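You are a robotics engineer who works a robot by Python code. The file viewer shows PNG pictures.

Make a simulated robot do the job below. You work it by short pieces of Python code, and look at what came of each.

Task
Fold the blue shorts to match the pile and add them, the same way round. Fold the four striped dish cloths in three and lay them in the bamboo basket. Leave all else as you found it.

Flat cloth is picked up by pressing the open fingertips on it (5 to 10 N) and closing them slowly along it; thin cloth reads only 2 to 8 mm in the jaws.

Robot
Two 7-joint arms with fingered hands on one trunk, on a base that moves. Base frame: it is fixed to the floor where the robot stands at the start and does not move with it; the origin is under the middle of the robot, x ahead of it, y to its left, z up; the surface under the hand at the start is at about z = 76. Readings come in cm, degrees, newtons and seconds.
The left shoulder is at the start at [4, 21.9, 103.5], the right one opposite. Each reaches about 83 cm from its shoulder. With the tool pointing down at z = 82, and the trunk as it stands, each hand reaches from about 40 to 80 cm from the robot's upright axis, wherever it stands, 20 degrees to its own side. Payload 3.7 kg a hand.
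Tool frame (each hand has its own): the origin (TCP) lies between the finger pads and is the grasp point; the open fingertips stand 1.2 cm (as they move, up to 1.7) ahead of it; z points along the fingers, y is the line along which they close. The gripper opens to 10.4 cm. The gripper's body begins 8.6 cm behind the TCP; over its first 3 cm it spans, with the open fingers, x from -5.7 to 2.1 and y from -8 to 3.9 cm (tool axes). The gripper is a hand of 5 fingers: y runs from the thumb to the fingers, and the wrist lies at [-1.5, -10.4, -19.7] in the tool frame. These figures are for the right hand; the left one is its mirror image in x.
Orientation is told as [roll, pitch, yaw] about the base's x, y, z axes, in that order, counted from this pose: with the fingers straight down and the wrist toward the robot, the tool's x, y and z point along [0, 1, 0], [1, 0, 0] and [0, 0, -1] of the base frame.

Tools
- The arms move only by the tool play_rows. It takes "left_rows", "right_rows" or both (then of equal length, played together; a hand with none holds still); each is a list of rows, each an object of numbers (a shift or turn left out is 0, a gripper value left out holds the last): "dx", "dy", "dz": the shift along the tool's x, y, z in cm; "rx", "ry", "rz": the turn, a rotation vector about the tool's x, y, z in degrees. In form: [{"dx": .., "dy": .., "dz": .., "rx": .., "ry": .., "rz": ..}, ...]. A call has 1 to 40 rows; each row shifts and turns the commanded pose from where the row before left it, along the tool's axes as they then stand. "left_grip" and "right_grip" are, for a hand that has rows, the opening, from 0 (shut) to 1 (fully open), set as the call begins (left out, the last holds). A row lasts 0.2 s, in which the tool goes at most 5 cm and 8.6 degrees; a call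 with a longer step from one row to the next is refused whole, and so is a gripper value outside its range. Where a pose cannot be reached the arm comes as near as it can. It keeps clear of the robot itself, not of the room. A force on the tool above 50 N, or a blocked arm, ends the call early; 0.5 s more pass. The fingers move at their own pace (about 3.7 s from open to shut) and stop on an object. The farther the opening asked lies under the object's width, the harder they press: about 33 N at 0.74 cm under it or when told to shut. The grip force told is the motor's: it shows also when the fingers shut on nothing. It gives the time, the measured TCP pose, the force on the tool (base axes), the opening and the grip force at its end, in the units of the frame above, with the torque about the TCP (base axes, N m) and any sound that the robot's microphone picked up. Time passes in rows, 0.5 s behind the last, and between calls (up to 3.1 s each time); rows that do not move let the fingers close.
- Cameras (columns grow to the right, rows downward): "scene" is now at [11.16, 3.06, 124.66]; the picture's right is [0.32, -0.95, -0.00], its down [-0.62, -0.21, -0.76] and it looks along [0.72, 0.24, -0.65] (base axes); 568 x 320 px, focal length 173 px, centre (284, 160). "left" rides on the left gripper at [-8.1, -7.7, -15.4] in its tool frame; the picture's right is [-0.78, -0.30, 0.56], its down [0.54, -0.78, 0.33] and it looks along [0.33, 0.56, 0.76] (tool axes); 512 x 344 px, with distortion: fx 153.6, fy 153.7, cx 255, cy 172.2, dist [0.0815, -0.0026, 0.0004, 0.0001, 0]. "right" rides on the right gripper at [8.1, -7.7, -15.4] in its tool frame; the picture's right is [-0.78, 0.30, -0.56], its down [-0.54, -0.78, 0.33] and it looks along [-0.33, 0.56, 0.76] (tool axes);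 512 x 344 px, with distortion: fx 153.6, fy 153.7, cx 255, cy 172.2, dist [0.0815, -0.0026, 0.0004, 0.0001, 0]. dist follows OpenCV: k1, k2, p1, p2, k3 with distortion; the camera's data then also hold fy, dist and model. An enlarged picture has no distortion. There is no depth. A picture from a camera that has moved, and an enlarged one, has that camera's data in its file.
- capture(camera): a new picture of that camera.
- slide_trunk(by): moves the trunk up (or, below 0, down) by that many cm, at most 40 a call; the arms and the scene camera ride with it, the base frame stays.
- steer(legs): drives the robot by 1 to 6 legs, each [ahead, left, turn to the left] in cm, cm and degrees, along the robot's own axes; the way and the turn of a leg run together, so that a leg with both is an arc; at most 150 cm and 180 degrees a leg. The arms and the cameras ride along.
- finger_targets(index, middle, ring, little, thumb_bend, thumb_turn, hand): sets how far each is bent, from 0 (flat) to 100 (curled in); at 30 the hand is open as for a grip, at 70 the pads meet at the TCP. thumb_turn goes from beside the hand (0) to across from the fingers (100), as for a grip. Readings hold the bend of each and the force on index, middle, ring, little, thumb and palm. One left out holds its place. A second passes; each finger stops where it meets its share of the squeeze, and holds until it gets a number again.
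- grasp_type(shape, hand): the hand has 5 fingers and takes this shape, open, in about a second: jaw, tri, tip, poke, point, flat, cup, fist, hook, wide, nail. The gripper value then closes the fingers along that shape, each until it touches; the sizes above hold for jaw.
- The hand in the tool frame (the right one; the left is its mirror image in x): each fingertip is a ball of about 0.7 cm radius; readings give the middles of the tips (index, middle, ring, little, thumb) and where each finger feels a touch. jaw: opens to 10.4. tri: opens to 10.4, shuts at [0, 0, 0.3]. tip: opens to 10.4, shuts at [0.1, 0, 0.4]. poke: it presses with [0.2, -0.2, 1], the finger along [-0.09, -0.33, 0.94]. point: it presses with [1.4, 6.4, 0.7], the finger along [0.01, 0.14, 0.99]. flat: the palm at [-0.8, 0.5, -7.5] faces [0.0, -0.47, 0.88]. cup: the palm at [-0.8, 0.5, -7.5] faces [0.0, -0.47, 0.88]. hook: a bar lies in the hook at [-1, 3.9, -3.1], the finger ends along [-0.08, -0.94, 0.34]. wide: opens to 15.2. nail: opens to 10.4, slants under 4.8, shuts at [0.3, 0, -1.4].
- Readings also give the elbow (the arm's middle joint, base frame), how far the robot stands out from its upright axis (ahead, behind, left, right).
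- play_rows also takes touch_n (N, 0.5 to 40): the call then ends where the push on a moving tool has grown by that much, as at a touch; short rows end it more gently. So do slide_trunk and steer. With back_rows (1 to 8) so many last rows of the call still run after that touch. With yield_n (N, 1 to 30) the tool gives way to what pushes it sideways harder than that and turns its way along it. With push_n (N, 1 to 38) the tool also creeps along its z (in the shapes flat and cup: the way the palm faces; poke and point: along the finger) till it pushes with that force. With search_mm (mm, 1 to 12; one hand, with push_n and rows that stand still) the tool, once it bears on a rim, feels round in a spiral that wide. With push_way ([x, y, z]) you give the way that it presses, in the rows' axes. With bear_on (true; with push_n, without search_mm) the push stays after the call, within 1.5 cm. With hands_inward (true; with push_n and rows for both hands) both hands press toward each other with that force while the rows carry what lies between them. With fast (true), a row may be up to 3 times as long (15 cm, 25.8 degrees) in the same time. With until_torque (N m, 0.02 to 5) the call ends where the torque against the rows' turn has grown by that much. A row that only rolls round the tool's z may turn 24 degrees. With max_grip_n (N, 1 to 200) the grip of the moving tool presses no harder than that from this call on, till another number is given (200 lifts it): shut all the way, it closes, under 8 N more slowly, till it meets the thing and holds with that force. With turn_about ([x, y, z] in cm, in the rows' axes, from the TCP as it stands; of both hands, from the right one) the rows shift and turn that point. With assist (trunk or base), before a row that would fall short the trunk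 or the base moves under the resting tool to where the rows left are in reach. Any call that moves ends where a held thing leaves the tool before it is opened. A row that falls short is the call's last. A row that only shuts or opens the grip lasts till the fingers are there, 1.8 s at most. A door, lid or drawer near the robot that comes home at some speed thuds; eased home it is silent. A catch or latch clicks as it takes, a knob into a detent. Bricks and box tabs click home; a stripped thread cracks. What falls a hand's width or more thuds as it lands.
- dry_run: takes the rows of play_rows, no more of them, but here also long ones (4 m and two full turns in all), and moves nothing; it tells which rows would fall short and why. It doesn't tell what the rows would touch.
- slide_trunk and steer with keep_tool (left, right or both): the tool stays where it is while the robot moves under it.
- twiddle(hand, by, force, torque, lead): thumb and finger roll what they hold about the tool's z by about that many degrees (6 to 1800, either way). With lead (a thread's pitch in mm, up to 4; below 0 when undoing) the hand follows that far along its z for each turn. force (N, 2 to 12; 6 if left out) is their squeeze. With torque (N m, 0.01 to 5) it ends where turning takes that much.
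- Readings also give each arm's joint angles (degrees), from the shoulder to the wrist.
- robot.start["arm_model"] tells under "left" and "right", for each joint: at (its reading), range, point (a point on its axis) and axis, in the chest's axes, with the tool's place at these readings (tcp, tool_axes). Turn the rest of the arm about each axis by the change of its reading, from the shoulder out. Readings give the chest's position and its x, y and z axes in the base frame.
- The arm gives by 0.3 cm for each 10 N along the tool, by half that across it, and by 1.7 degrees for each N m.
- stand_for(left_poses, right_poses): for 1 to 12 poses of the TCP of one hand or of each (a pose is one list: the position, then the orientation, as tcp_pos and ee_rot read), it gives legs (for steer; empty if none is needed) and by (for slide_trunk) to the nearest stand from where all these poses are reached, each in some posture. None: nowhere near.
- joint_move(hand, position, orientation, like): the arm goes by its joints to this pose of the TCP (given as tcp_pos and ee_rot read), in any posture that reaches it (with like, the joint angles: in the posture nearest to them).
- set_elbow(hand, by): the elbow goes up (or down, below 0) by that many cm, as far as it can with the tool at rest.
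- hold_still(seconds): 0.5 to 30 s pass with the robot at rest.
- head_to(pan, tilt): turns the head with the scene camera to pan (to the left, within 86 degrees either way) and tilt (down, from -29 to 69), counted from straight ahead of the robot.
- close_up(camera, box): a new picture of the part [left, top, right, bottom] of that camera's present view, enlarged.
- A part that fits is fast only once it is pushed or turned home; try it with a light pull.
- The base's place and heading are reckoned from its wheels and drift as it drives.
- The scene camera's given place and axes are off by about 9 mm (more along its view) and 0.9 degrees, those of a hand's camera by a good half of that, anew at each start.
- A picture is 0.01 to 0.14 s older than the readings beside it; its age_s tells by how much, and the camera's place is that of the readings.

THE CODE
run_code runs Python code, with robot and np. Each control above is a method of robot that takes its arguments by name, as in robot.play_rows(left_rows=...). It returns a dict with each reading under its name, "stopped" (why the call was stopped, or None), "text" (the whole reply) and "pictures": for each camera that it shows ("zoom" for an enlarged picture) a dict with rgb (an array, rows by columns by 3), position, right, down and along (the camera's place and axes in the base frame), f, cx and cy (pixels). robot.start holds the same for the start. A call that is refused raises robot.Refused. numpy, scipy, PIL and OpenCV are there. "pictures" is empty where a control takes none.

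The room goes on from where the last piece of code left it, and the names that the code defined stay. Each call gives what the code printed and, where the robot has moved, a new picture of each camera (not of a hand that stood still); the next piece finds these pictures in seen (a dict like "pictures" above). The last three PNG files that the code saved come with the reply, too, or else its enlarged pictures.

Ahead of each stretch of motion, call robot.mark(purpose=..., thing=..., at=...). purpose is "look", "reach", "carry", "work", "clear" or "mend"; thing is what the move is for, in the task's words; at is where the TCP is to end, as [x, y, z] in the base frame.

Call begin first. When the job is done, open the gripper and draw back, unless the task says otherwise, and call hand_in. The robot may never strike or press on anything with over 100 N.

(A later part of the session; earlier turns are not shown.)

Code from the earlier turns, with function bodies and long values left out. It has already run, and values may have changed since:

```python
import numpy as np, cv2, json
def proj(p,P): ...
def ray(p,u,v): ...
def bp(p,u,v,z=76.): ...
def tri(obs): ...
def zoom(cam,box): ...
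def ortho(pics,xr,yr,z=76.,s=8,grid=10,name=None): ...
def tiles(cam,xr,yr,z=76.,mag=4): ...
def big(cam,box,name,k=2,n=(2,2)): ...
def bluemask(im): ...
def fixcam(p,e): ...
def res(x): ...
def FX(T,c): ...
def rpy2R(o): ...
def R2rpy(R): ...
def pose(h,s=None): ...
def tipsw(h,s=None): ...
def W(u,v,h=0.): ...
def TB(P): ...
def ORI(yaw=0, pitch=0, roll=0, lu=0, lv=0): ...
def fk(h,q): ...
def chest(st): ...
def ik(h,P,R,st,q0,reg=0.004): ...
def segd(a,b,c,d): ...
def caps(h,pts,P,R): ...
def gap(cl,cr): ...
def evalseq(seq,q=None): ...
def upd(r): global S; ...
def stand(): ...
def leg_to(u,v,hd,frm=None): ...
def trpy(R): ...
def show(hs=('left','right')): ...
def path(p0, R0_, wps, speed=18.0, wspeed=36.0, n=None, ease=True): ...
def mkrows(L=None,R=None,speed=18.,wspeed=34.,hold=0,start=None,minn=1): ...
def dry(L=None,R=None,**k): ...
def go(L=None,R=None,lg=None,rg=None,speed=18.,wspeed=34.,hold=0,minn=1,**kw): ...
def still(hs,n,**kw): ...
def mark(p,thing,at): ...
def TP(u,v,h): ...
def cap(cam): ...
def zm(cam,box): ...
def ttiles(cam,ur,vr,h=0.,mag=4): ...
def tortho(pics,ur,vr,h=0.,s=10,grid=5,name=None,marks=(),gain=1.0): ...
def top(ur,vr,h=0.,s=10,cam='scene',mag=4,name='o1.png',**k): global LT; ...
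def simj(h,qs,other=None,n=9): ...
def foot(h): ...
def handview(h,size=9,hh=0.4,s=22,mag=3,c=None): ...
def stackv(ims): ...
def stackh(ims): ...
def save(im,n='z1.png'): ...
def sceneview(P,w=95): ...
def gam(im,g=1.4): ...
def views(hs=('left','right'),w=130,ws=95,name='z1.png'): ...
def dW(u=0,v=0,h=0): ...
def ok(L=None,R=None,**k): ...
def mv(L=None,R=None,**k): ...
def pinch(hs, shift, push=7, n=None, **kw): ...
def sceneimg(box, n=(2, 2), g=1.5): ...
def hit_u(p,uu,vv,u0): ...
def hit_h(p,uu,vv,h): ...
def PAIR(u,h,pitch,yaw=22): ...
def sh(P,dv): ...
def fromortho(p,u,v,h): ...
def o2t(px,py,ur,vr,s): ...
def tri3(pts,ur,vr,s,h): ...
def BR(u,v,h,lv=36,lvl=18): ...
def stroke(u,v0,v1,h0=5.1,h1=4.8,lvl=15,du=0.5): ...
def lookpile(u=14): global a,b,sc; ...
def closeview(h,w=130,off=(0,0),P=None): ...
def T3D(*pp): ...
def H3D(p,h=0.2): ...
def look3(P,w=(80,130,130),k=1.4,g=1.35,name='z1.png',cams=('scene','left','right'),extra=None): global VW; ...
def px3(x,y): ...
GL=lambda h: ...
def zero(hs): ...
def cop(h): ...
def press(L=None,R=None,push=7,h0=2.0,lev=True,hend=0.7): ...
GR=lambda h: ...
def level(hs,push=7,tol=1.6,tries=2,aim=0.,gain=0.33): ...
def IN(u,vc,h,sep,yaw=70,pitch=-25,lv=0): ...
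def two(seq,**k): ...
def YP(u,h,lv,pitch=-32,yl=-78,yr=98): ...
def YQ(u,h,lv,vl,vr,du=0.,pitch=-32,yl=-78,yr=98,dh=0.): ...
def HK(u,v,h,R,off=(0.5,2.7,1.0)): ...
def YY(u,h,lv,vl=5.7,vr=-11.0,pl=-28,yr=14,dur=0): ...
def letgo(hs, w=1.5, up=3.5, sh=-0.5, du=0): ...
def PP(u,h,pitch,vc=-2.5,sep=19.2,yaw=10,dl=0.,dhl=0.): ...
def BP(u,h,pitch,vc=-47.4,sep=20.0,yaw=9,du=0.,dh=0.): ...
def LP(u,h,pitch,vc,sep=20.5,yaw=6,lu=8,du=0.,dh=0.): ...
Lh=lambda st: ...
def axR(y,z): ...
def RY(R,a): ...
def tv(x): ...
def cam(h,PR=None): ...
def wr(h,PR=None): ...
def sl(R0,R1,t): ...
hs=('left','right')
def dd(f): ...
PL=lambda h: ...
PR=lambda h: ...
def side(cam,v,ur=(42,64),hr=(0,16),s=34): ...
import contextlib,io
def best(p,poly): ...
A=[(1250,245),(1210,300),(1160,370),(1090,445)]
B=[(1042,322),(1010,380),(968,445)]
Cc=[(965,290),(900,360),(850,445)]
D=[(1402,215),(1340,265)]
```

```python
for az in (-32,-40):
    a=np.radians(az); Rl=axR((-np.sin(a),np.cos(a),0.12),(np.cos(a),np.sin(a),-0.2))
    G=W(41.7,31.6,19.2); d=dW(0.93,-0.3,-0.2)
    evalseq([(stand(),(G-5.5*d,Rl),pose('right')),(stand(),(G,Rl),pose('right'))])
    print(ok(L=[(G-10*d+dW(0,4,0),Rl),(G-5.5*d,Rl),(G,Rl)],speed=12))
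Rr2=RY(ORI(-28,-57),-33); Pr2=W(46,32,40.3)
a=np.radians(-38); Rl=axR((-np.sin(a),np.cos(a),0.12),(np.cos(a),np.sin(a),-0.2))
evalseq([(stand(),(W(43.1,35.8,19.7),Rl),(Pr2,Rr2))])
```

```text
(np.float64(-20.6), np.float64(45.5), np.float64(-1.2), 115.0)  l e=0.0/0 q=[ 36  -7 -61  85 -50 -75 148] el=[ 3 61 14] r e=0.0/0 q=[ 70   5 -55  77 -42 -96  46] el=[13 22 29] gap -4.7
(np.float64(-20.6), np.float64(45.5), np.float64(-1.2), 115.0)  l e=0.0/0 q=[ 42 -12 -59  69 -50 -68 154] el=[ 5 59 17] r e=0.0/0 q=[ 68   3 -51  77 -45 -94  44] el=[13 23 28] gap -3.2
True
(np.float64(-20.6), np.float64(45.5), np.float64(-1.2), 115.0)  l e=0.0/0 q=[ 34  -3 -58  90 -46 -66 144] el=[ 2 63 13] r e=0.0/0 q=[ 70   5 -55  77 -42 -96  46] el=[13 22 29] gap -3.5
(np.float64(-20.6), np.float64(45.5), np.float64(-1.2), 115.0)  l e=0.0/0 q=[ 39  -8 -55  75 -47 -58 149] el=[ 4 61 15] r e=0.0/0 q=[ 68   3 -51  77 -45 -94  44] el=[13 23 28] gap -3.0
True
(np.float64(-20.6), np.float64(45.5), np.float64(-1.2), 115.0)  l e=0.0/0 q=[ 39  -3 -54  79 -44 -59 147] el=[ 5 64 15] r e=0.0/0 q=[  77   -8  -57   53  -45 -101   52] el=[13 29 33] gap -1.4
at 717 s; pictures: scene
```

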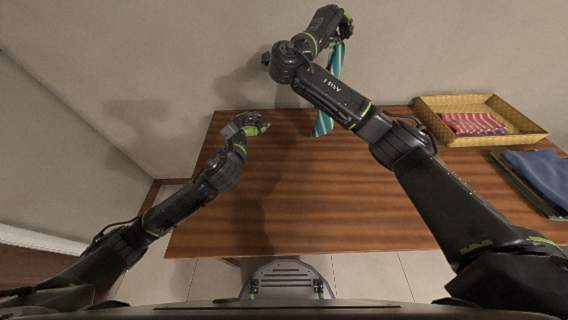

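```python
def LH(az,phi,dip):
    a=np.radians(az); f=np.radians(phi)
    return axR((-np.sin(a)*np.cos(f),np.cos(a)*np.cos(f),np.sin(f)),(np.cos(a),np.sin(a),-dip))
for az,phi,dip in [(-38,20,0.03),(-38,26,0.03),(-34,25,0.0)]:
    Rl=LH(az,phi,dip); G=W(41.7,31.6,19.2); d=dW(0.93,-0.3,-0.1)
    print(az,phi,dip,TB(cam('left',(G,Rl))),TB(wr('right')))
    evalseq([(stand(),(G-5.5*d,Rl),pose('right')),(stand(),(G,Rl),pose('right'))])
```

```text
-38 20 0.03 [23.53 33.1  24.64] [28.75 43.53 40.5 ]
(np.float64(-20.6), np.float64(45.5), np.float64(-1.2), 115.0)  l e=0.0/0 q=[ 34  -1 -64  81 -68 -62 159] el=[ 2 64 13] r e=0.0/0 q=[ 70   5 -55  77 -42 -96  46] el=[13 22 29] gap 0.7
(np.float64(-20.6), np.float64(45.5), np.float64(-1.2), 115.0)  l e=0.0/0 q=[ 38  -8 -59  65 -72 -54 166] el=[ 4 61 15] r e=0.0/0 q=[ 68   3 -51  77 -45 -94  44] el=[13 23 28] gap 0.5
-38 26 0.03 [23.22 32.75 23.57] [28.75 43.53 40.5 ]
(np.float64(-20.6), np.float64(45.5), np.float64(-1.2), 115.0)  l e=0.0/0 q=[ 36   0 -67  80 -70 -62 159] el=[ 3 65 13] r e=0.0/0 q=[ 70   5 -55  77 -42 -96  46] el=[13 22 29] gap 1.4
(np.float64(-20.6), np.float64(45.5), np.float64(-1.2), 115.0)  l e=0.0/0 q=[ 40  -7 -62  64 -75 -55 167] el=[ 4 61 15] r e=0.0/0 q=[ 68   3 -51  77 -45 -94  44] el=[13 23 28] gap 1.4
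-34 25 0.0 [23.12 31.59 23.29] [28.75 43.53 40.5 ]
(np.float64(-20.6), np.float64(45.5), np.float64(-1.2), 115.0)  l e=0.0/0 q=[ 36  -3 -68  77 -72 -67 162] el=[ 3 64 14] r e=0.0/0 q=[ 70   5 -55  77 -42 -96  46] el=[13 22 29] gap 1.2
(np.float64(-20.6), np.float64(45.5), np.float64(-1.2), 115.0)  l e=0.0/0 q=[ 39 -11 -60  60 -79 -59 169] el=[ 4 59 15] r e=0.0/0 q=[ 68   3 -51  77 -45 -94  44] el=[13 23 28] gap 1.3
at 717 s; pictures: none, as the robot has not moved
```

```python
Rl=LH(-42,16,0.04)
pre=W(36.2,39.6,20.3)
evalseq([(stand(),(pre,Rl),(Pr2,Rr2)),(stand(),(W(42.8,36.2,19.7),Rl),(Pr2,Rr2))])
mv(L=[(pre,Rl)],R=[(Pr2,Rr2)],speed=7,wspeed=14,hold=3)
show()
look3(W(41,37,20),w=(70,120),k=1.3,name='z1.png',cams=('scene','left'))
```

```text
(np.float64(-20.6), np.float64(45.5), np.float64(-1.2), 115.0)  l e=0.0/0 q=[ 27   8 -54  96 -61 -52 153] el=[-1 70 11] r e=0.0/0 q=[  77   -8  -57   53  -45 -101   52] el=[13 29 33] gap 2.5
(np.float64(-20.6), np.float64(45.5), np.float64(-1.2), 115.0)  l e=0.0/0 q=[ 33  -3 -48  76 -68 -42 159] el=[ 2 64 13] r e=0.0/0 q=[  76   -9  -54   53  -48 -100   51] el=[13 29 32] gap 1.8
t 723.2 stand (np.float64(-20.6), np.float64(45.5), np.float64(-1.2), 115.07)
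L uvh [36.13 39.55 20.29] rpy [-88. -16.  47.] F [-0.3, 0.3, -0.4] w 2.3 g 0.0 ff [0.0, 0.0, 0.0, 0.0, 0.0, 0.1] q [ 28   9 -56  97 -60 -53 153] el [-0. 70. 11.]
R uvh [46.04 31.96 40.3 ] rpy [-33. -57. -28.] F [2.6, -4.0, -0.7] w 0.0 g 12.2 ff [0.0, 0.0, 0.0, 0.1, 0.1, 0.1] q [  82   -5  -68   55  -33 -106   56] el [14. 27. 35.]
at 724 s; pictures: scene, right, left, z1.png
```

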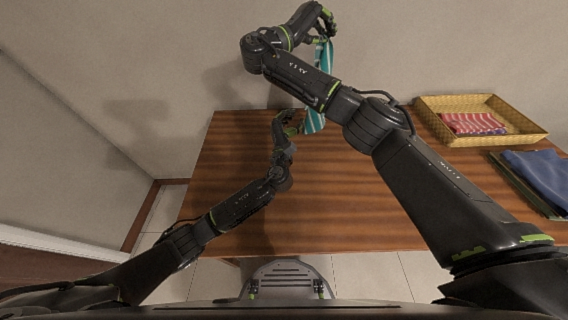

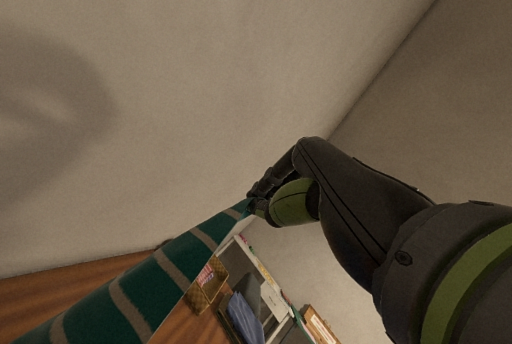

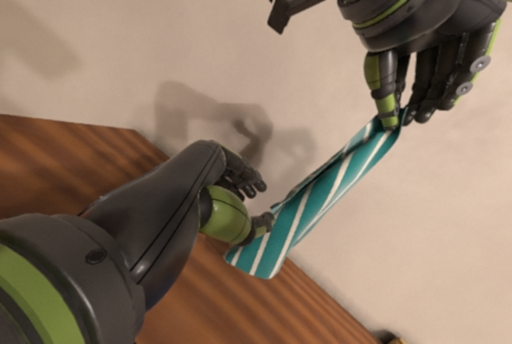

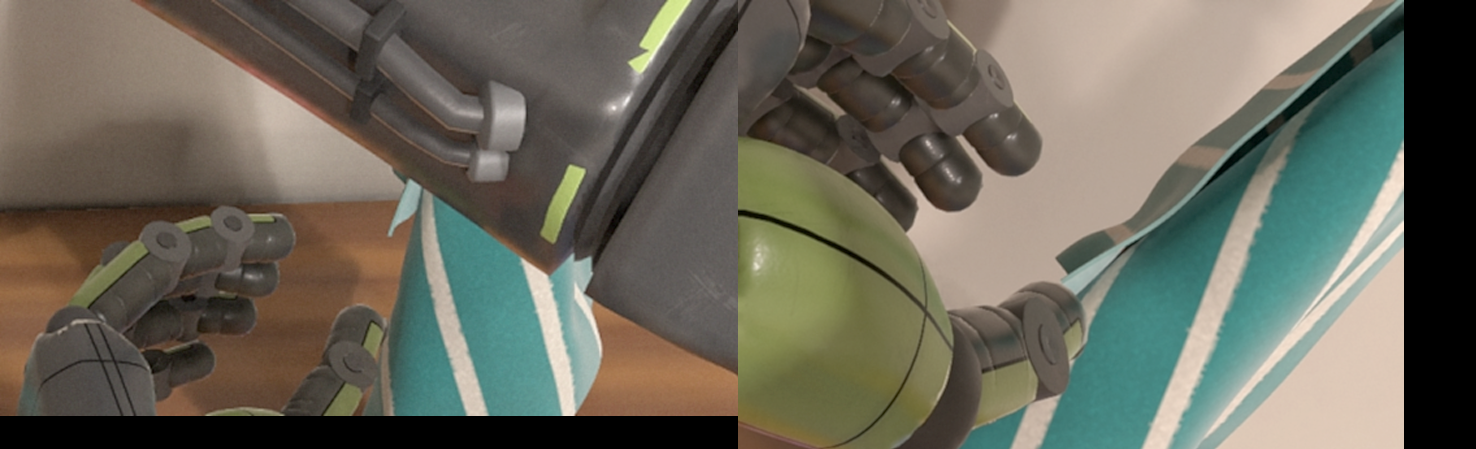

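```python
look3(W(41,37,20),w=(44,90),k=1.3,name='z1.png',cams=('scene','left'))
```

```text
at 727 s; pictures: z1.png
```

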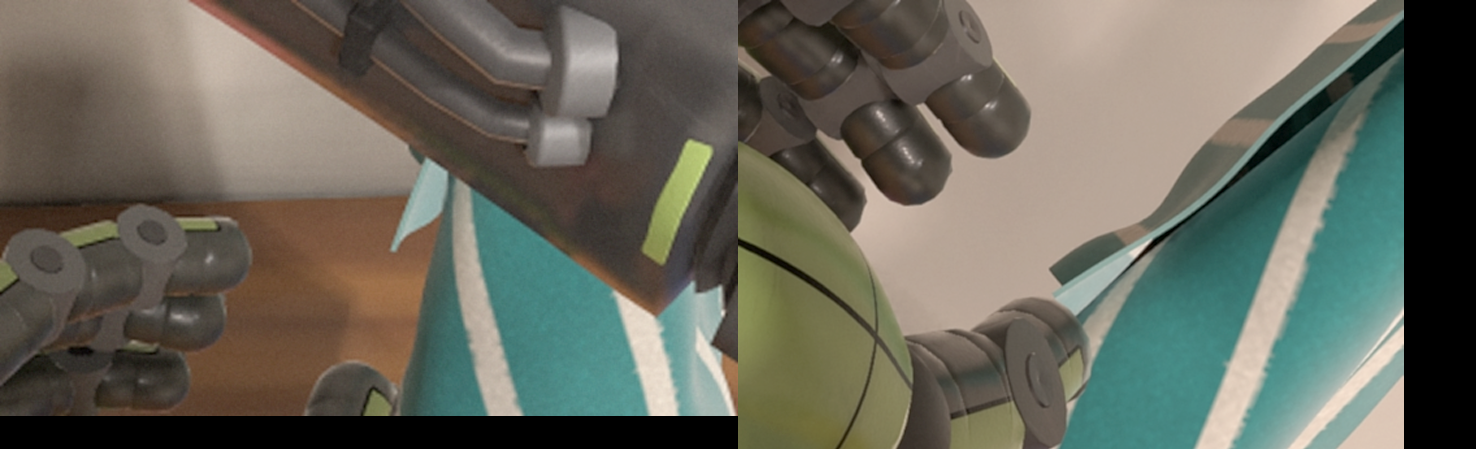

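```python
for h in (18.2,18.7,19.2): print(h,H3D((393,251),h))
for q in [(1055,297),(1035,310),(1015,324),(995,338)]: T3D((393,251),q)
T3D((441,212),(1078,312)); T3D((441,212),(1060,325))
T3D((412,185),(1085,275)); T3D((425,160),(1110,260))
T3D((218,255),(990,118))
print(np.round([TB(p) for p in tipsw('left')],2))
```

```text
18.2 [41.92 36.27 18.2 ]
18.7 [41.27 36.38 18.7 ]
19.2 [40.61 36.49 19.2 ]
[41.5  36.23 18.46] [0.12 0.12]
[42.78 36.   17.48] [0.13 0.13]
[44.24 35.73 16.35] [0.16 0.16]
[45.91 35.42 15.07] [0.2 0.2]
[43.82 34.9  17.72] [0.09 0.09]
[45.13 34.62 16.72] [0.13 0.13]
[43.46 35.58 18.66] [0.18 0.18]
[43.46 35.38 19.3 ] [0.15 0.15]
[37.54 40.34 21.53] [0.12 0.12]
[[37.58 40.48 21.43]
 [37.84 40.84 19.7 ]
 [37.92 41.66 18.26]
 [37.27 42.77 16.91]
 [35.08 37.96 19.78]]
at 727 s; pictures: none, as the robot has not moved
```

```python
G=W(42.9,35.7,19.7)
mark('reach','teal striped dish cloth, second corner',G)
mv(L=[(G,Rl)],lg=0.185,speed=6)
show()
look3(W(42,36,20),w=(44,90),k=1.3,name='z1.png',cams=('scene','left'))
```

```text
t 729.9 stand (np.float64(-20.6), np.float64(45.5), np.float64(-1.2), 115.05)
L uvh [42.89 35.86 19.66] rpy [-87. -16.  47.] F [0.0, 0.6, -0.3] w 1.85 g 0.1 ff [0.1, 0.0, 0.0, 0.1, 0.0, 0.0] q [ 37   0 -55  76 -63 -48 162] el [ 4. 65. 14.]
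R uvh [46.05 31.94 40.3 ] rpy [-33. -57. -28.] F [2.5, -3.8, -0.7] w 0.0 g 12.2 ff [0.0, 0.1, 0.1, 0.1, 0.0, 0.0] q [  82   -5  -68   56  -33 -106   56] el [14. 27. 35.]
at 730 s; pictures: scene, left, z1.png
```

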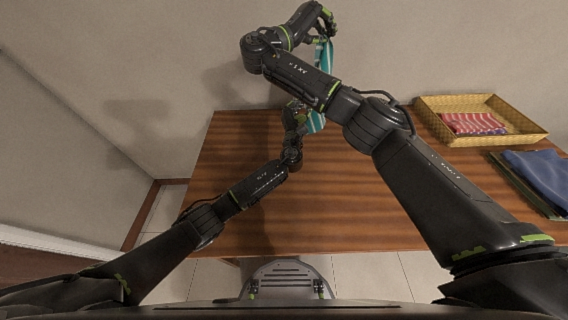

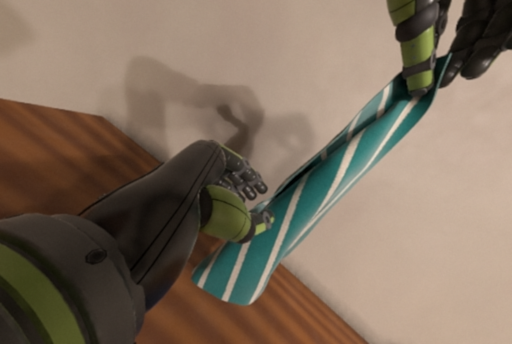

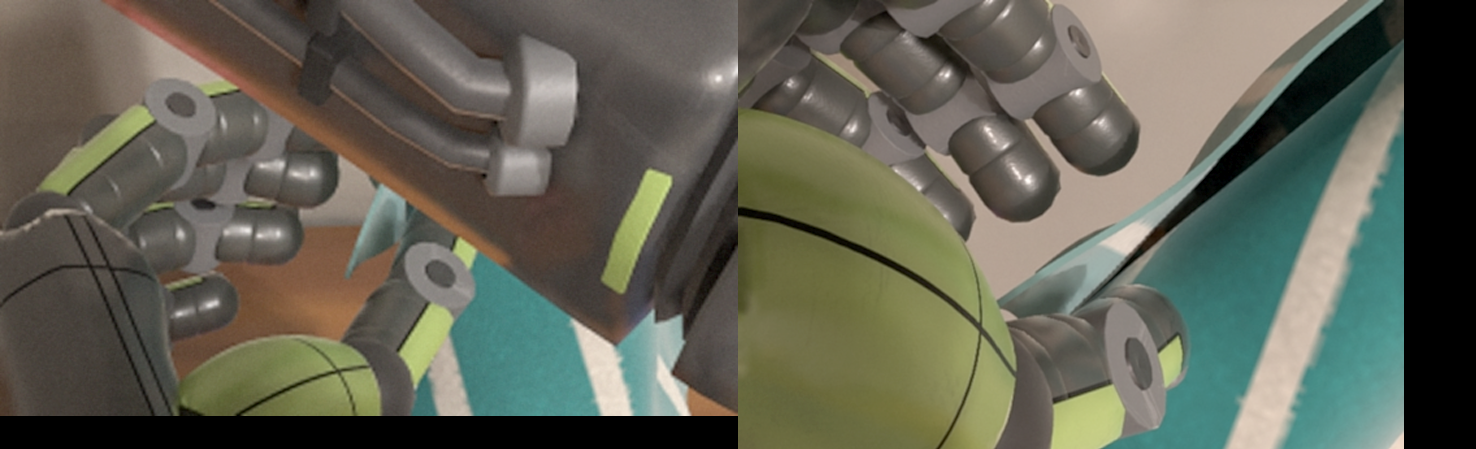

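```python
print(H3D((347,277),18.6))
still(('left',),5,left_grip=0.0,max_grip_n=12)
show()
look3(W(42,36,20),w=(44,90),k=1.3,name='z1.png',cams=('scene','left'))
```

```text
[41.52 36.42 18.6 ]
t 735.5 stand (np.float64(-20.6), np.float64(45.5), np.float64(-1.2), 115.05)
L uvh [42.88 35.85 19.67] rpy [-87. -16.  47.] F [0.0, 0.4, -0.3] w 0.0 g 11.3 ff [0.0, 0.1, 0.1, 0.0, 0.0, 0.0] q [ 37   0 -55  76 -64 -48 162] el [ 4. 65. 14.]
R uvh [46.04 31.94 40.3 ] rpy [-33. -57. -28.] F [2.5, -3.8, -0.7] w 0.0 g 12.8 ff [0.0, 0.0, 0.1, 0.0, 0.0, 0.0] q [  82   -5  -68   56  -33 -106   56] el [14. 27. 35.]
at 736 s; pictures: scene, left, z1.png
```

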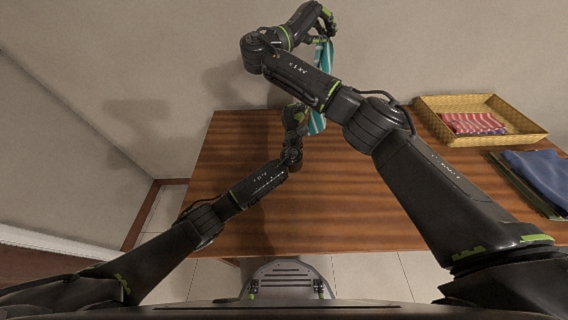

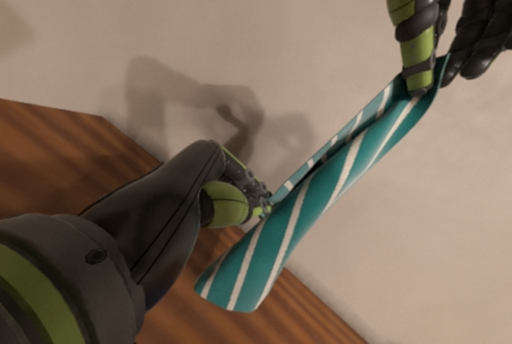

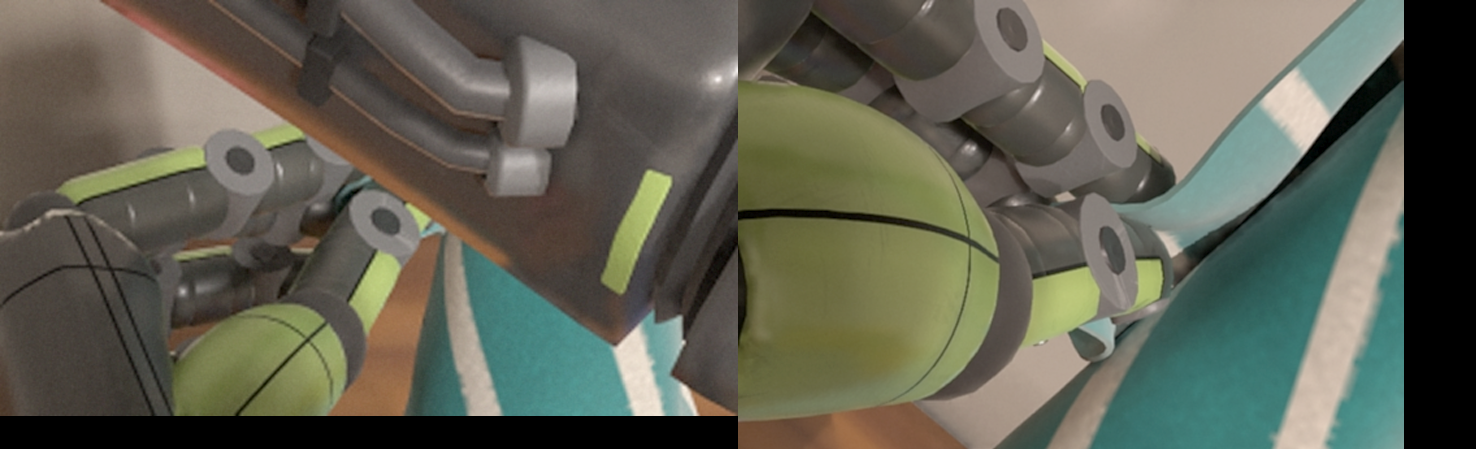

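```python
vc=40.0
Le,Re=LP(48.6,34.5,-32,vc,sep=20.7)
Rr0=pose('right')[1]
L=[(W(44.2,41.5,20.8),ORI(0,-42,0,lu=-76)),(W(45.8,46.3,24.4),ORI(-2,-35,0,lu=-57)),(W(47.3,49.3,29.3),ORI(-4,-32,0,lu=-32)),Le]
R=[(W(46.6,31,38),sl(Rr0,Re[1],0.36)),(W(47.3,30.3,36.4),sl(Rr0,Re[1],0.68)),(W(48,29.8,35.2),sl(Rr0,Re[1],0.9)),Re]
print([round(np.linalg.norm(l[0]-r[0]),1) for l,r in zip(L,R)])
evalseq([(stand(),l,r) for l,r in zip(L,R)])
mark('work','teal striped dish cloth (spread it)',Le[0])
mv(L=L,R=R,speed=12,wspeed=28,hold=3)
show()
look3(W(49,40,20),w=(190,260,260),k=1.3,name='z1.png')
```

```text
[np.float64(20.3), np.float64(20.1), np.float64(20.4), np.float64(20.7)]
(np.float64(-20.6), np.float64(45.5), np.float64(-1.2), 115.05)  l e=0.0/0 q=[ 39  11 -50  87 -33 -45 142] el=[ 5 71 15] r e=0.0/0 q=[ 74   8 -55  80 -21 -95  51] el=[13 20 31] gap 4.8
(np.float64(-20.6), np.float64(45.5), np.float64(-1.2), 115.05)  l e=0.0/0 q=[ 54  25 -59  93  -6 -45 119] el=[ 8 79 22] r e=0.0/0 q=[ 69  17 -45  90  -1 -81  46] el=[12 15 29] gap 4.4
(np.float64(-20.6), np.float64(45.5), np.float64(-1.2), 115.05)  l e=0.0/0 q=[ 72  30 -68  91  18 -52  91] el=[11 81 31] r e=0.0/0 q=[ 66  22 -38  89  17 -70  39] el=[10 12 28] gap 5.1
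(np.float64(-20.6), np.float64(45.5), np.float64(-1.2), 115.05)  l e=0.0/0 q=[ 87  26 -73  85  30 -60  67] el=[13 79 38] r e=0.0/0 q=[ 65  24 -35  86  27 -64  34] el=[10 11 28] gap 3.9
t 741.3 stand (np.float64(-20.6), np.float64(45.5), np.float64(-1.2), 115.13)
L uvh [48.52 50.33 34.48] rpy [-10. -32.  -1.] F [-0.2, 0.3, -0.1] w 0.0 g 11.5 ff [0.0, 0.0, 0.0, 0.1, 0.0, 0.1] q [ 89  27 -76  86  30 -61  70] el [13. 79. 39.]
R uvh [48.57 29.78 34.58] rpy [  9. -33.   0.] F [1.5, 1.1, -0.7] w 0.0 g 11.8 ff [0.1, 0.0, 0.0, 0.1, 0.0, 0.0] q [ 67  26 -39  88  27 -64  38] el [10. 10. 29.]
at 742 s; pictures: scene, right, left, z1.png
```

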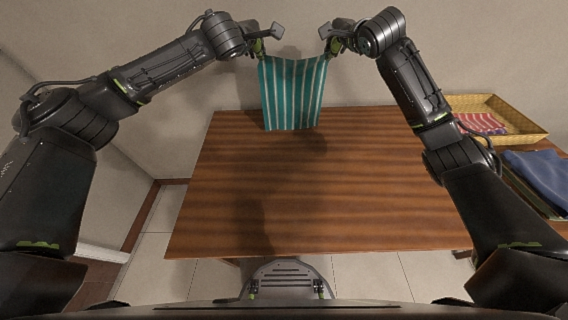

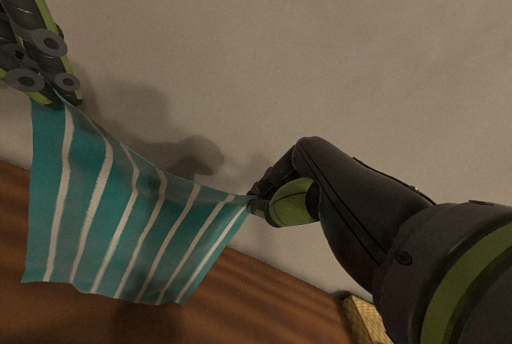

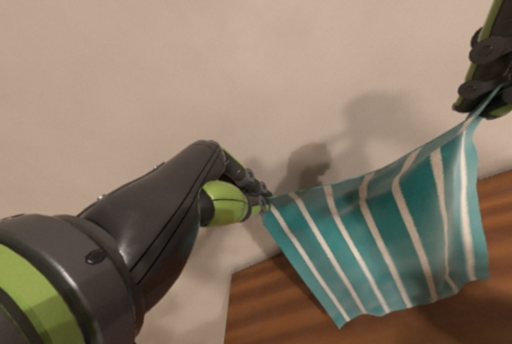

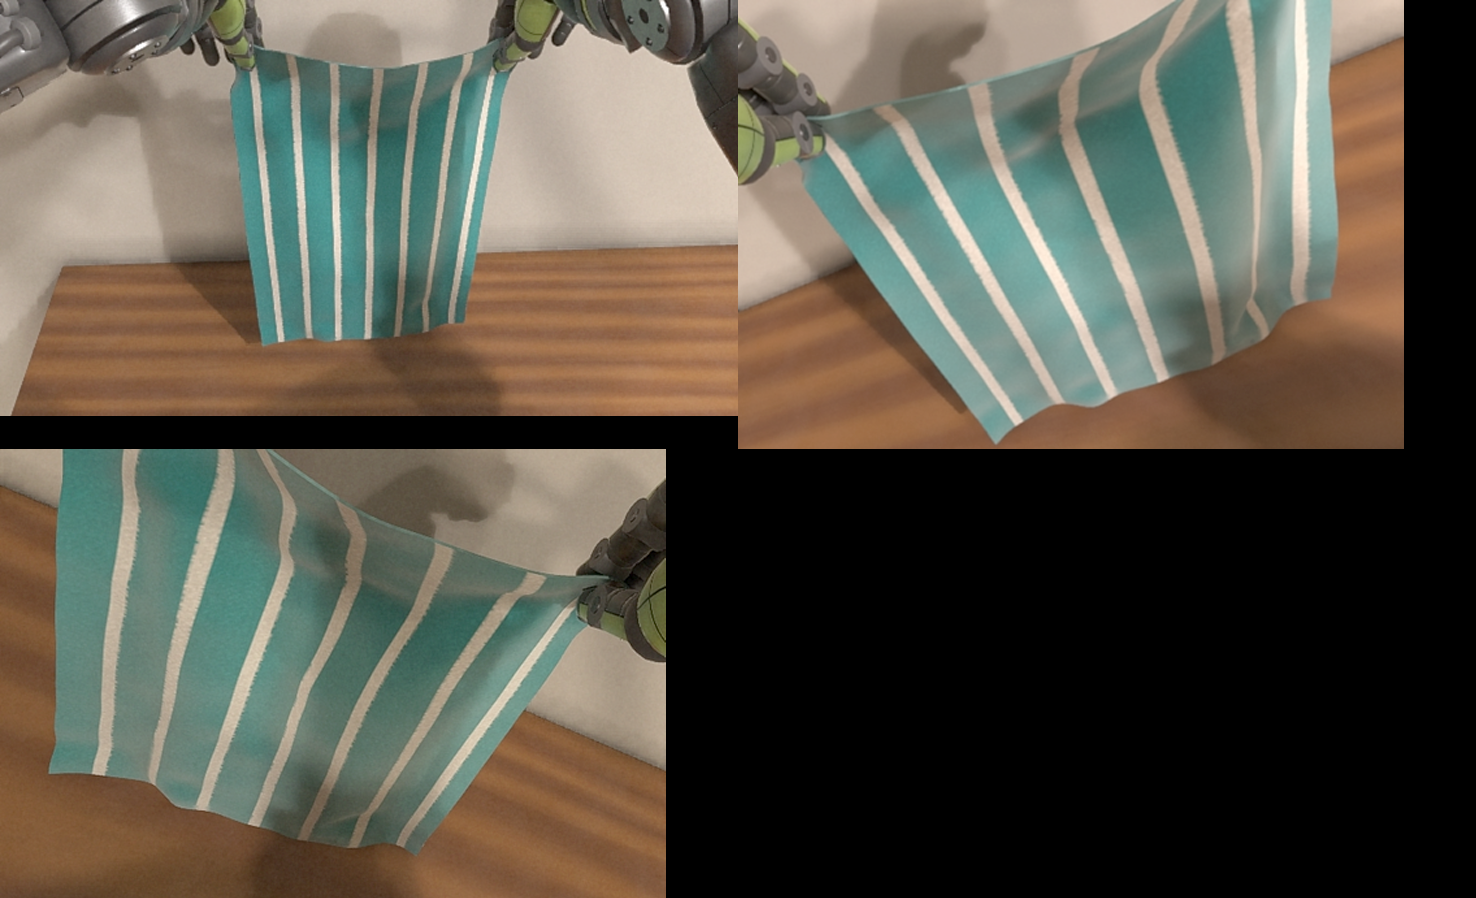

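```python
T3D((281,341),(1018,422),(100,773)); T3D((368,339),(1162,380),(255,824)); T3D((452,323),(1298,302),(402,843))
seq=[LP(u+2.6,h,p,vc,sep=s) for u,h,p,s in [(45.0,32.3,-32,21.0),(41.2,30.2,-32,21.1),(35.1,25.2,-32,21.1),(27.1,17.1,-33,21.1),(19.2,8.6,-34,21.1),(14.3,3.0,-34,21.1)]]
mark('work','teal striped dish cloth (lay it flat)',seq[-1][0][0])
two(seq,speed=13)
show()
top((8,55),(20,62),h=0.3,s=20,mag=4,name='o1.png');
```

```text
[49.21 49.79  2.79] [0.06 0.12 0.1 ]
[49.12 39.62  2.8 ] [0.01 0.13 0.13]
[50.51 29.59  3.58] [0.05 0.14 0.12]
t 746.4 stand (np.float64(-20.6), np.float64(45.5), np.float64(-1.2), 115.0)
L uvh [16.83 50.72  2.94] rpy [-10. -35.  -1.] F [-0.3, -1.5, 0.1] w 0.0 g 12.1 ff [0.1, 0.0, 0.1, 0.0, 0.0, 0.1] q [  43   36 -107  126  -39  -90  107] el [ 2. 84. 19.]
R uvh [16.79 29.42  2.9 ] rpy [ 10. -34.   1.] F [1.3, 2.6, -0.7] w 0.0 g 11.9 ff [0.0, 0.0, 0.1, 0.1, 0.1, 0.0] q [-14  44 -37 130 -42 -44  80] el [-22.   2.  15.]
at 746 s; pictures: scene, right, left, o1.png
```

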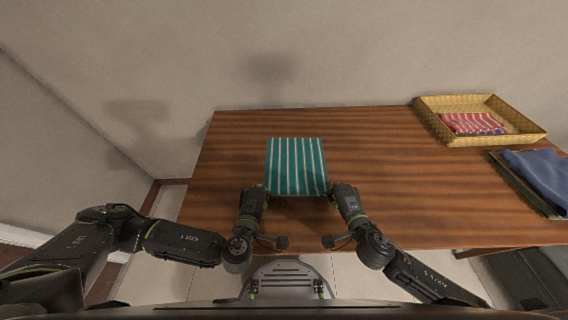

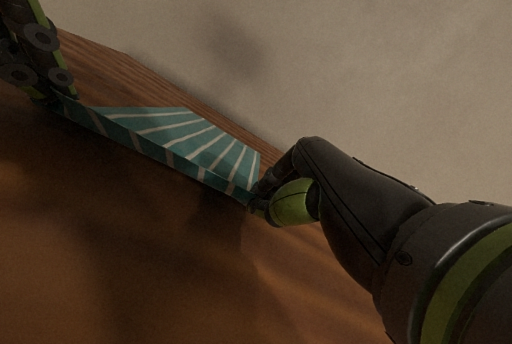

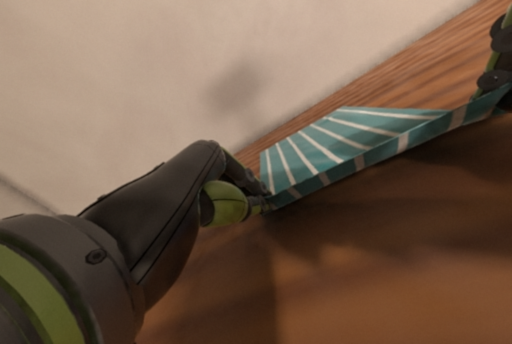

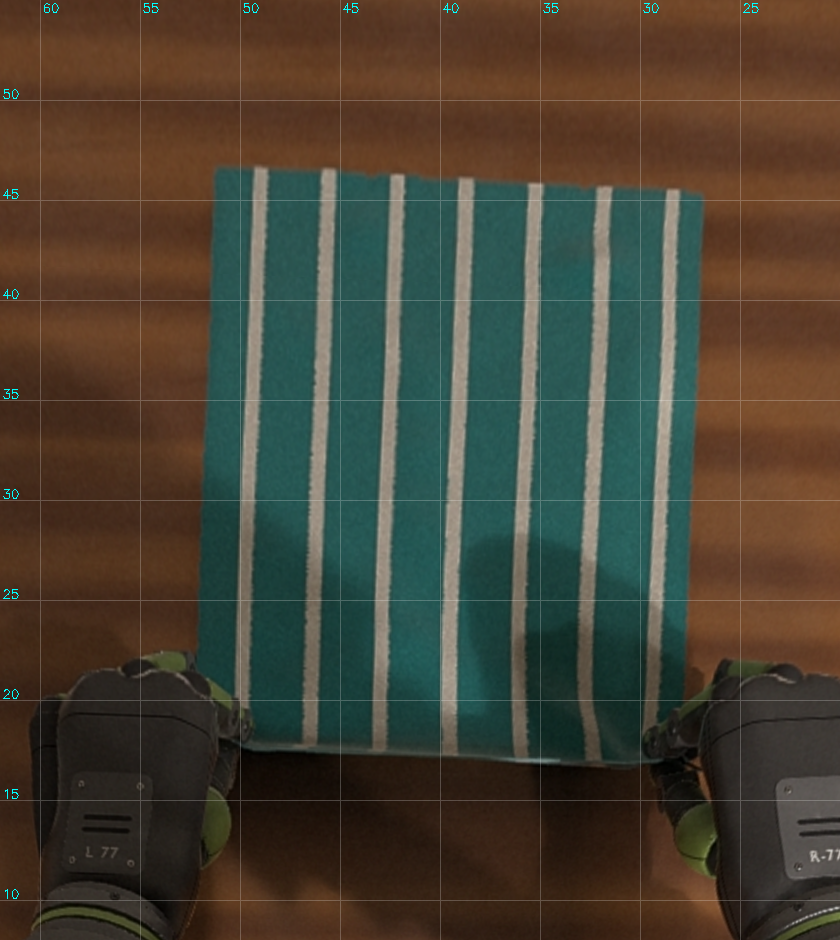

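```python
mark('clear','teal striped dish cloth',pose('left')[0]+dW(-1.5,0,4))
letgo(hs,w=1.7,sh=-0.2,up=4,du=-1.5)
show()
top((8,55),(20,62),h=0.3,s=20,mag=4,name='o1.png');
views()
```

```text
t 749.8 stand (np.float64(-20.6), np.float64(45.5), np.float64(-1.2), 115.1)
L uvh [15.36 50.76  6.82] rpy [-10. -35.  -1.] F [-0.2, 0.1, -0.1] w 1.71 g 0.1 ff [0.0, 0.1, 0.0, 0.1, 0.0, 0.1] q [  44   36 -106  134  -38  -96  102] el [ 3. 84. 19.]
R uvh [15.26 29.34  6.72] rpy [ 10. -34.   1.] F [1.5, 1.1, -0.7] w 1.65 g 0.0 ff [0.1, 0.0, 0.0, 0.0, 0.0, 0.1] q [-16  47 -36 138 -38 -49  77] el [-22.   1.  17.]
at 750 s; pictures: scene, right, left, o1.png, z1.png
```

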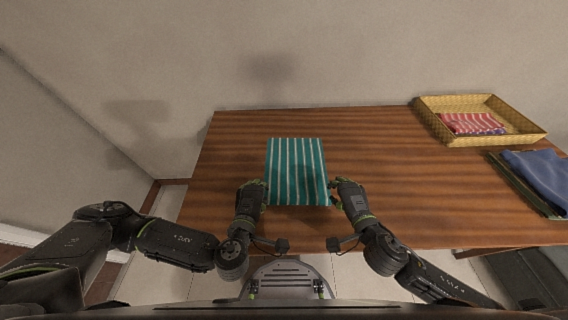

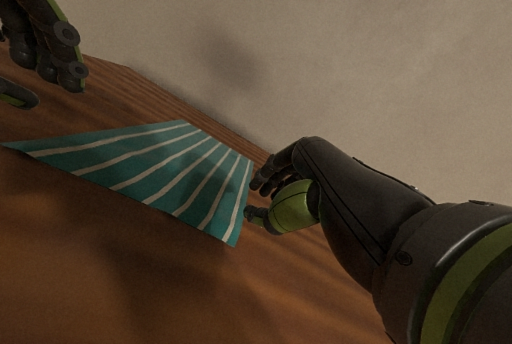

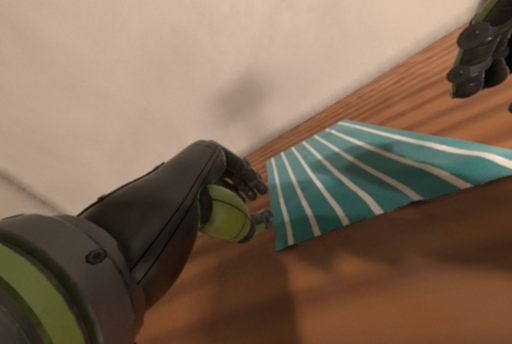

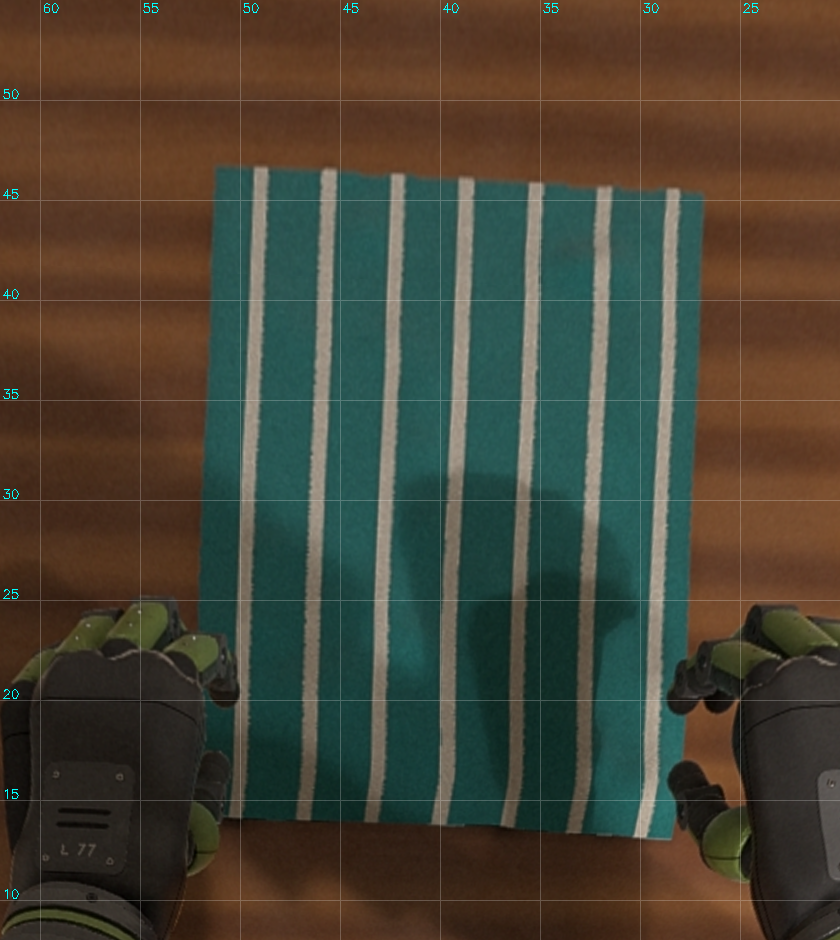

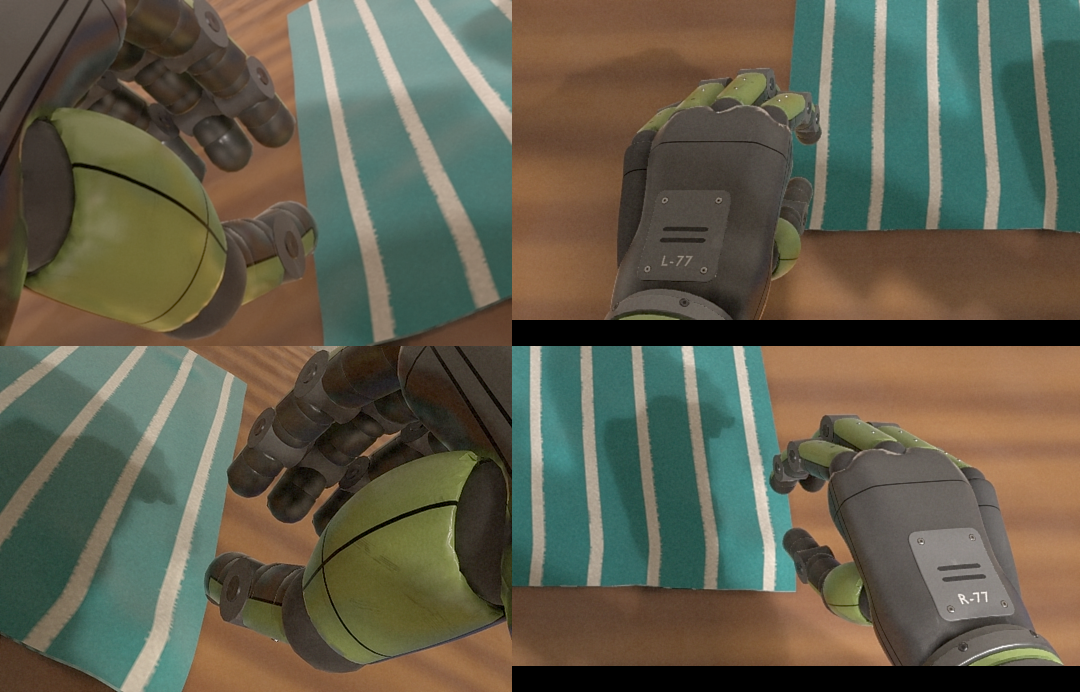

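```python
PL=lambda h:(W(24.6,50.0,h),ORI(-9.5,-0.5)); PR=lambda h:(W(23.55,29.8,h),ORI(5.5,-0.5))
mid=((W(20.2,50.3,6.3),ORI(-8,-16,0,lu=-4)),(W(19.5,29.6,6.3),ORI(6,-16,0,lu=4)))
mark('reach','teal striped dish cloth, third line',PL(1.1)[0])
two([mid,(PL(2.6),PR(2.6))],lg=0.37,rg=0.37,speed=14)
press(PL,PR,push=7,h0=1.9,lev=False)
level(hs,7,tol=2.0,tries=1,gain=0.12)
show()
save(stackv([handview('left',size=12),handview('right',size=12)]),'z1.png')
```

```text
cop {'left': [0.4, -0.6], 'right': [-0.6, -0.1]} h [1.01, 1.27] F [7.6, 6.7] pitch [-0.5, -0.7]
t 755.2 stand (np.float64(-20.7), np.float64(45.5), np.float64(-1.2), 115.06)
L uvh [24.61 49.97  1.01] rpy [-0. -0. -9.] F [-1.3, 0.3, 7.6] w 3.95 g 0.1 ff [0.1, 0.0, 0.0, 0.0, 0.0, 0.0] q [ 60  32 -90 110  23 -75  79] el [ 8. 82. 25.]
R uvh [23.63 29.8   1.27] rpy [-0. -1.  5.] F [0.4, 0.2, 6.7] w 3.92 g 0.0 ff [0.1, 0.0, 0.1, 0.0, 0.0, 0.1] q [ 24  37 -46 117  17 -77  47] el [-6.  5. 15.]
at 755 s; pictures: scene, right, left, z1.png
```

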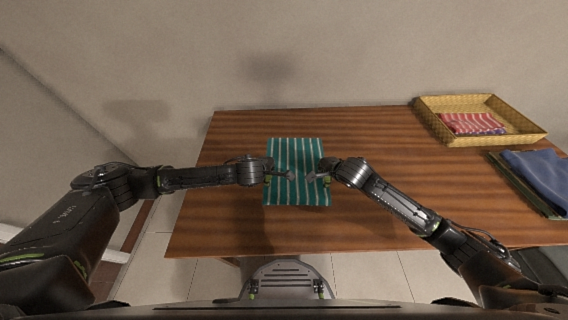

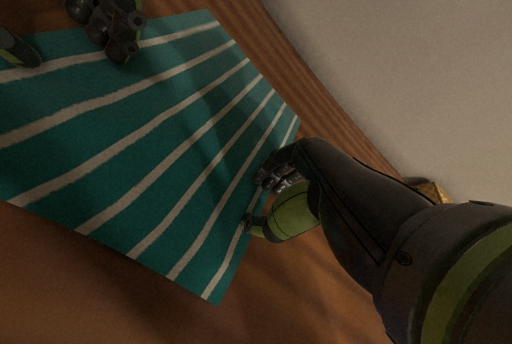

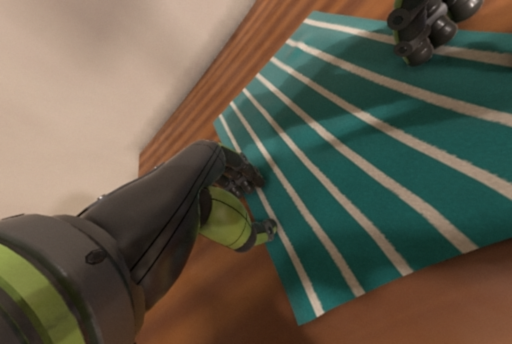

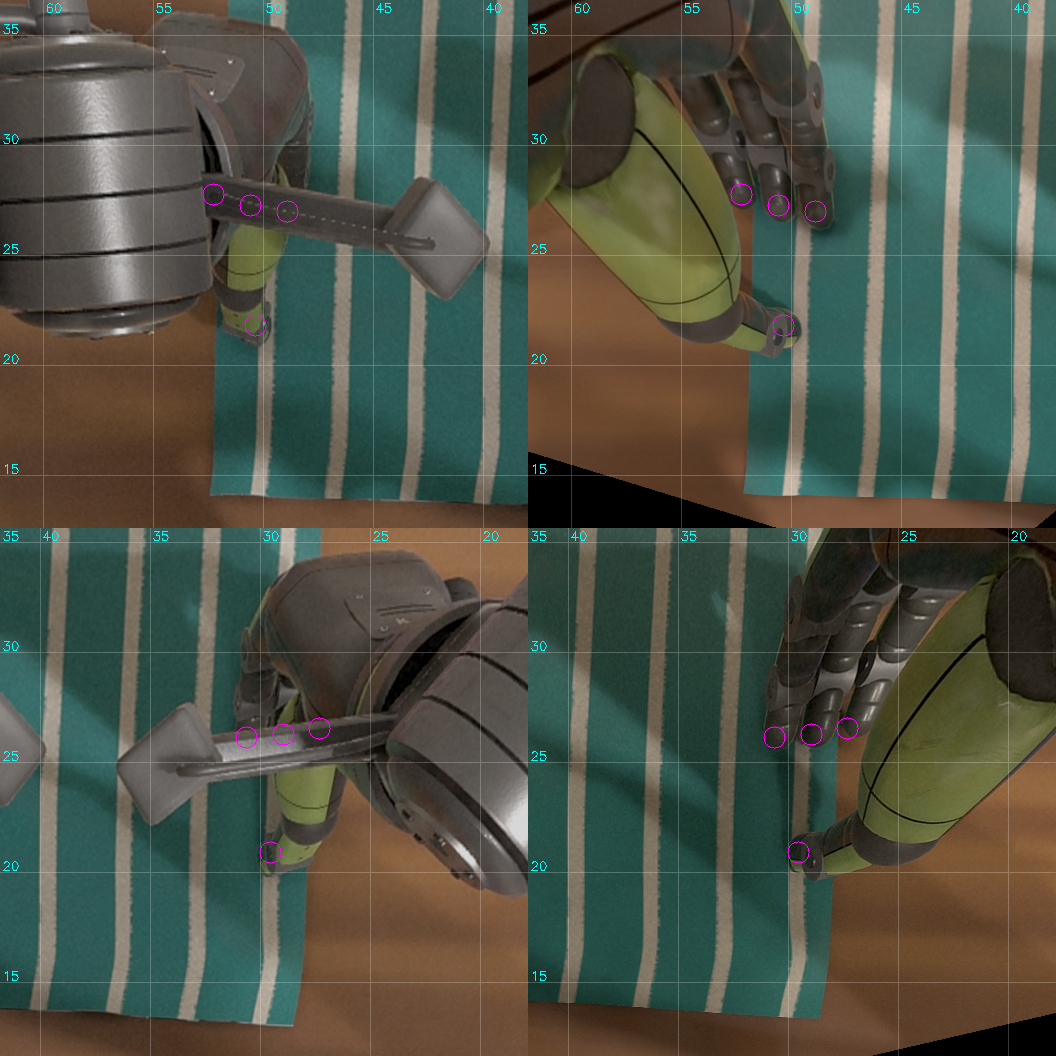

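```python
pinch(hs,0,push=7,max_grip_n=12)
show()
views(name='z2.png')
mark('carry','teal striped dish cloth',BP(43,32,-22,vc=42.5)[0][0])
two([((W(24.6,49.95,5.0),ORI(-9.5,-1.5)),(W(23.65,29.85,5.1),ORI(6,-1.5)))],speed=8)
show()
views()
```

```text
t 759.3 stand (np.float64(-20.6), np.float64(45.5), np.float64(-1.2), 115.05)
L uvh [24.65 49.92  1.05] rpy [ -0.  -1. -10.] F [0.2, 0.4, 7.0] w 0.0 g 11.9 ff [0.0, 0.0, 0.0, 0.0, 0.0, 0.1] q [ 60  31 -90 110  23 -75  79] el [ 8. 82. 25.]
R uvh [23.53 29.85  1.31] rpy [ 0. -0.  5.] F [-0.9, 0.1, 7.2] w 0.0 g 12.1 ff [0.0, 0.0, 0.1, 0.0, 0.1, 0.0] q [ 24  37 -46 117  17 -78  47] el [-6.  5. 15.]
t 760.3 stand (np.float64(-20.6), np.float64(45.5), np.float64(-1.2), 115.07)
L uvh [24.5  50.08  4.57] rpy [ 0. -1. -9.] F [0.2, -0.4, -0.1] w 0.0 g 11.7 ff [0.1, 0.1, 0.0, 0.0, 0.1, 0.1] q [ 62  32 -88 115  26 -79  78] el [ 9. 82. 26.]
R uvh [23.68 29.85  4.74] rpy [-0. -1.  6.] F [0.0, 0.9, -0.6] w 0.0 g 12.0 ff [0.1, 0.0, 0.0, 0.0, 0.1, 0.1] q [ 27  37 -44 121  20 -83  46] el [-5.  5. 16.]
at 761 s; pictures: scene, right, left, z2.png, z1.png
```

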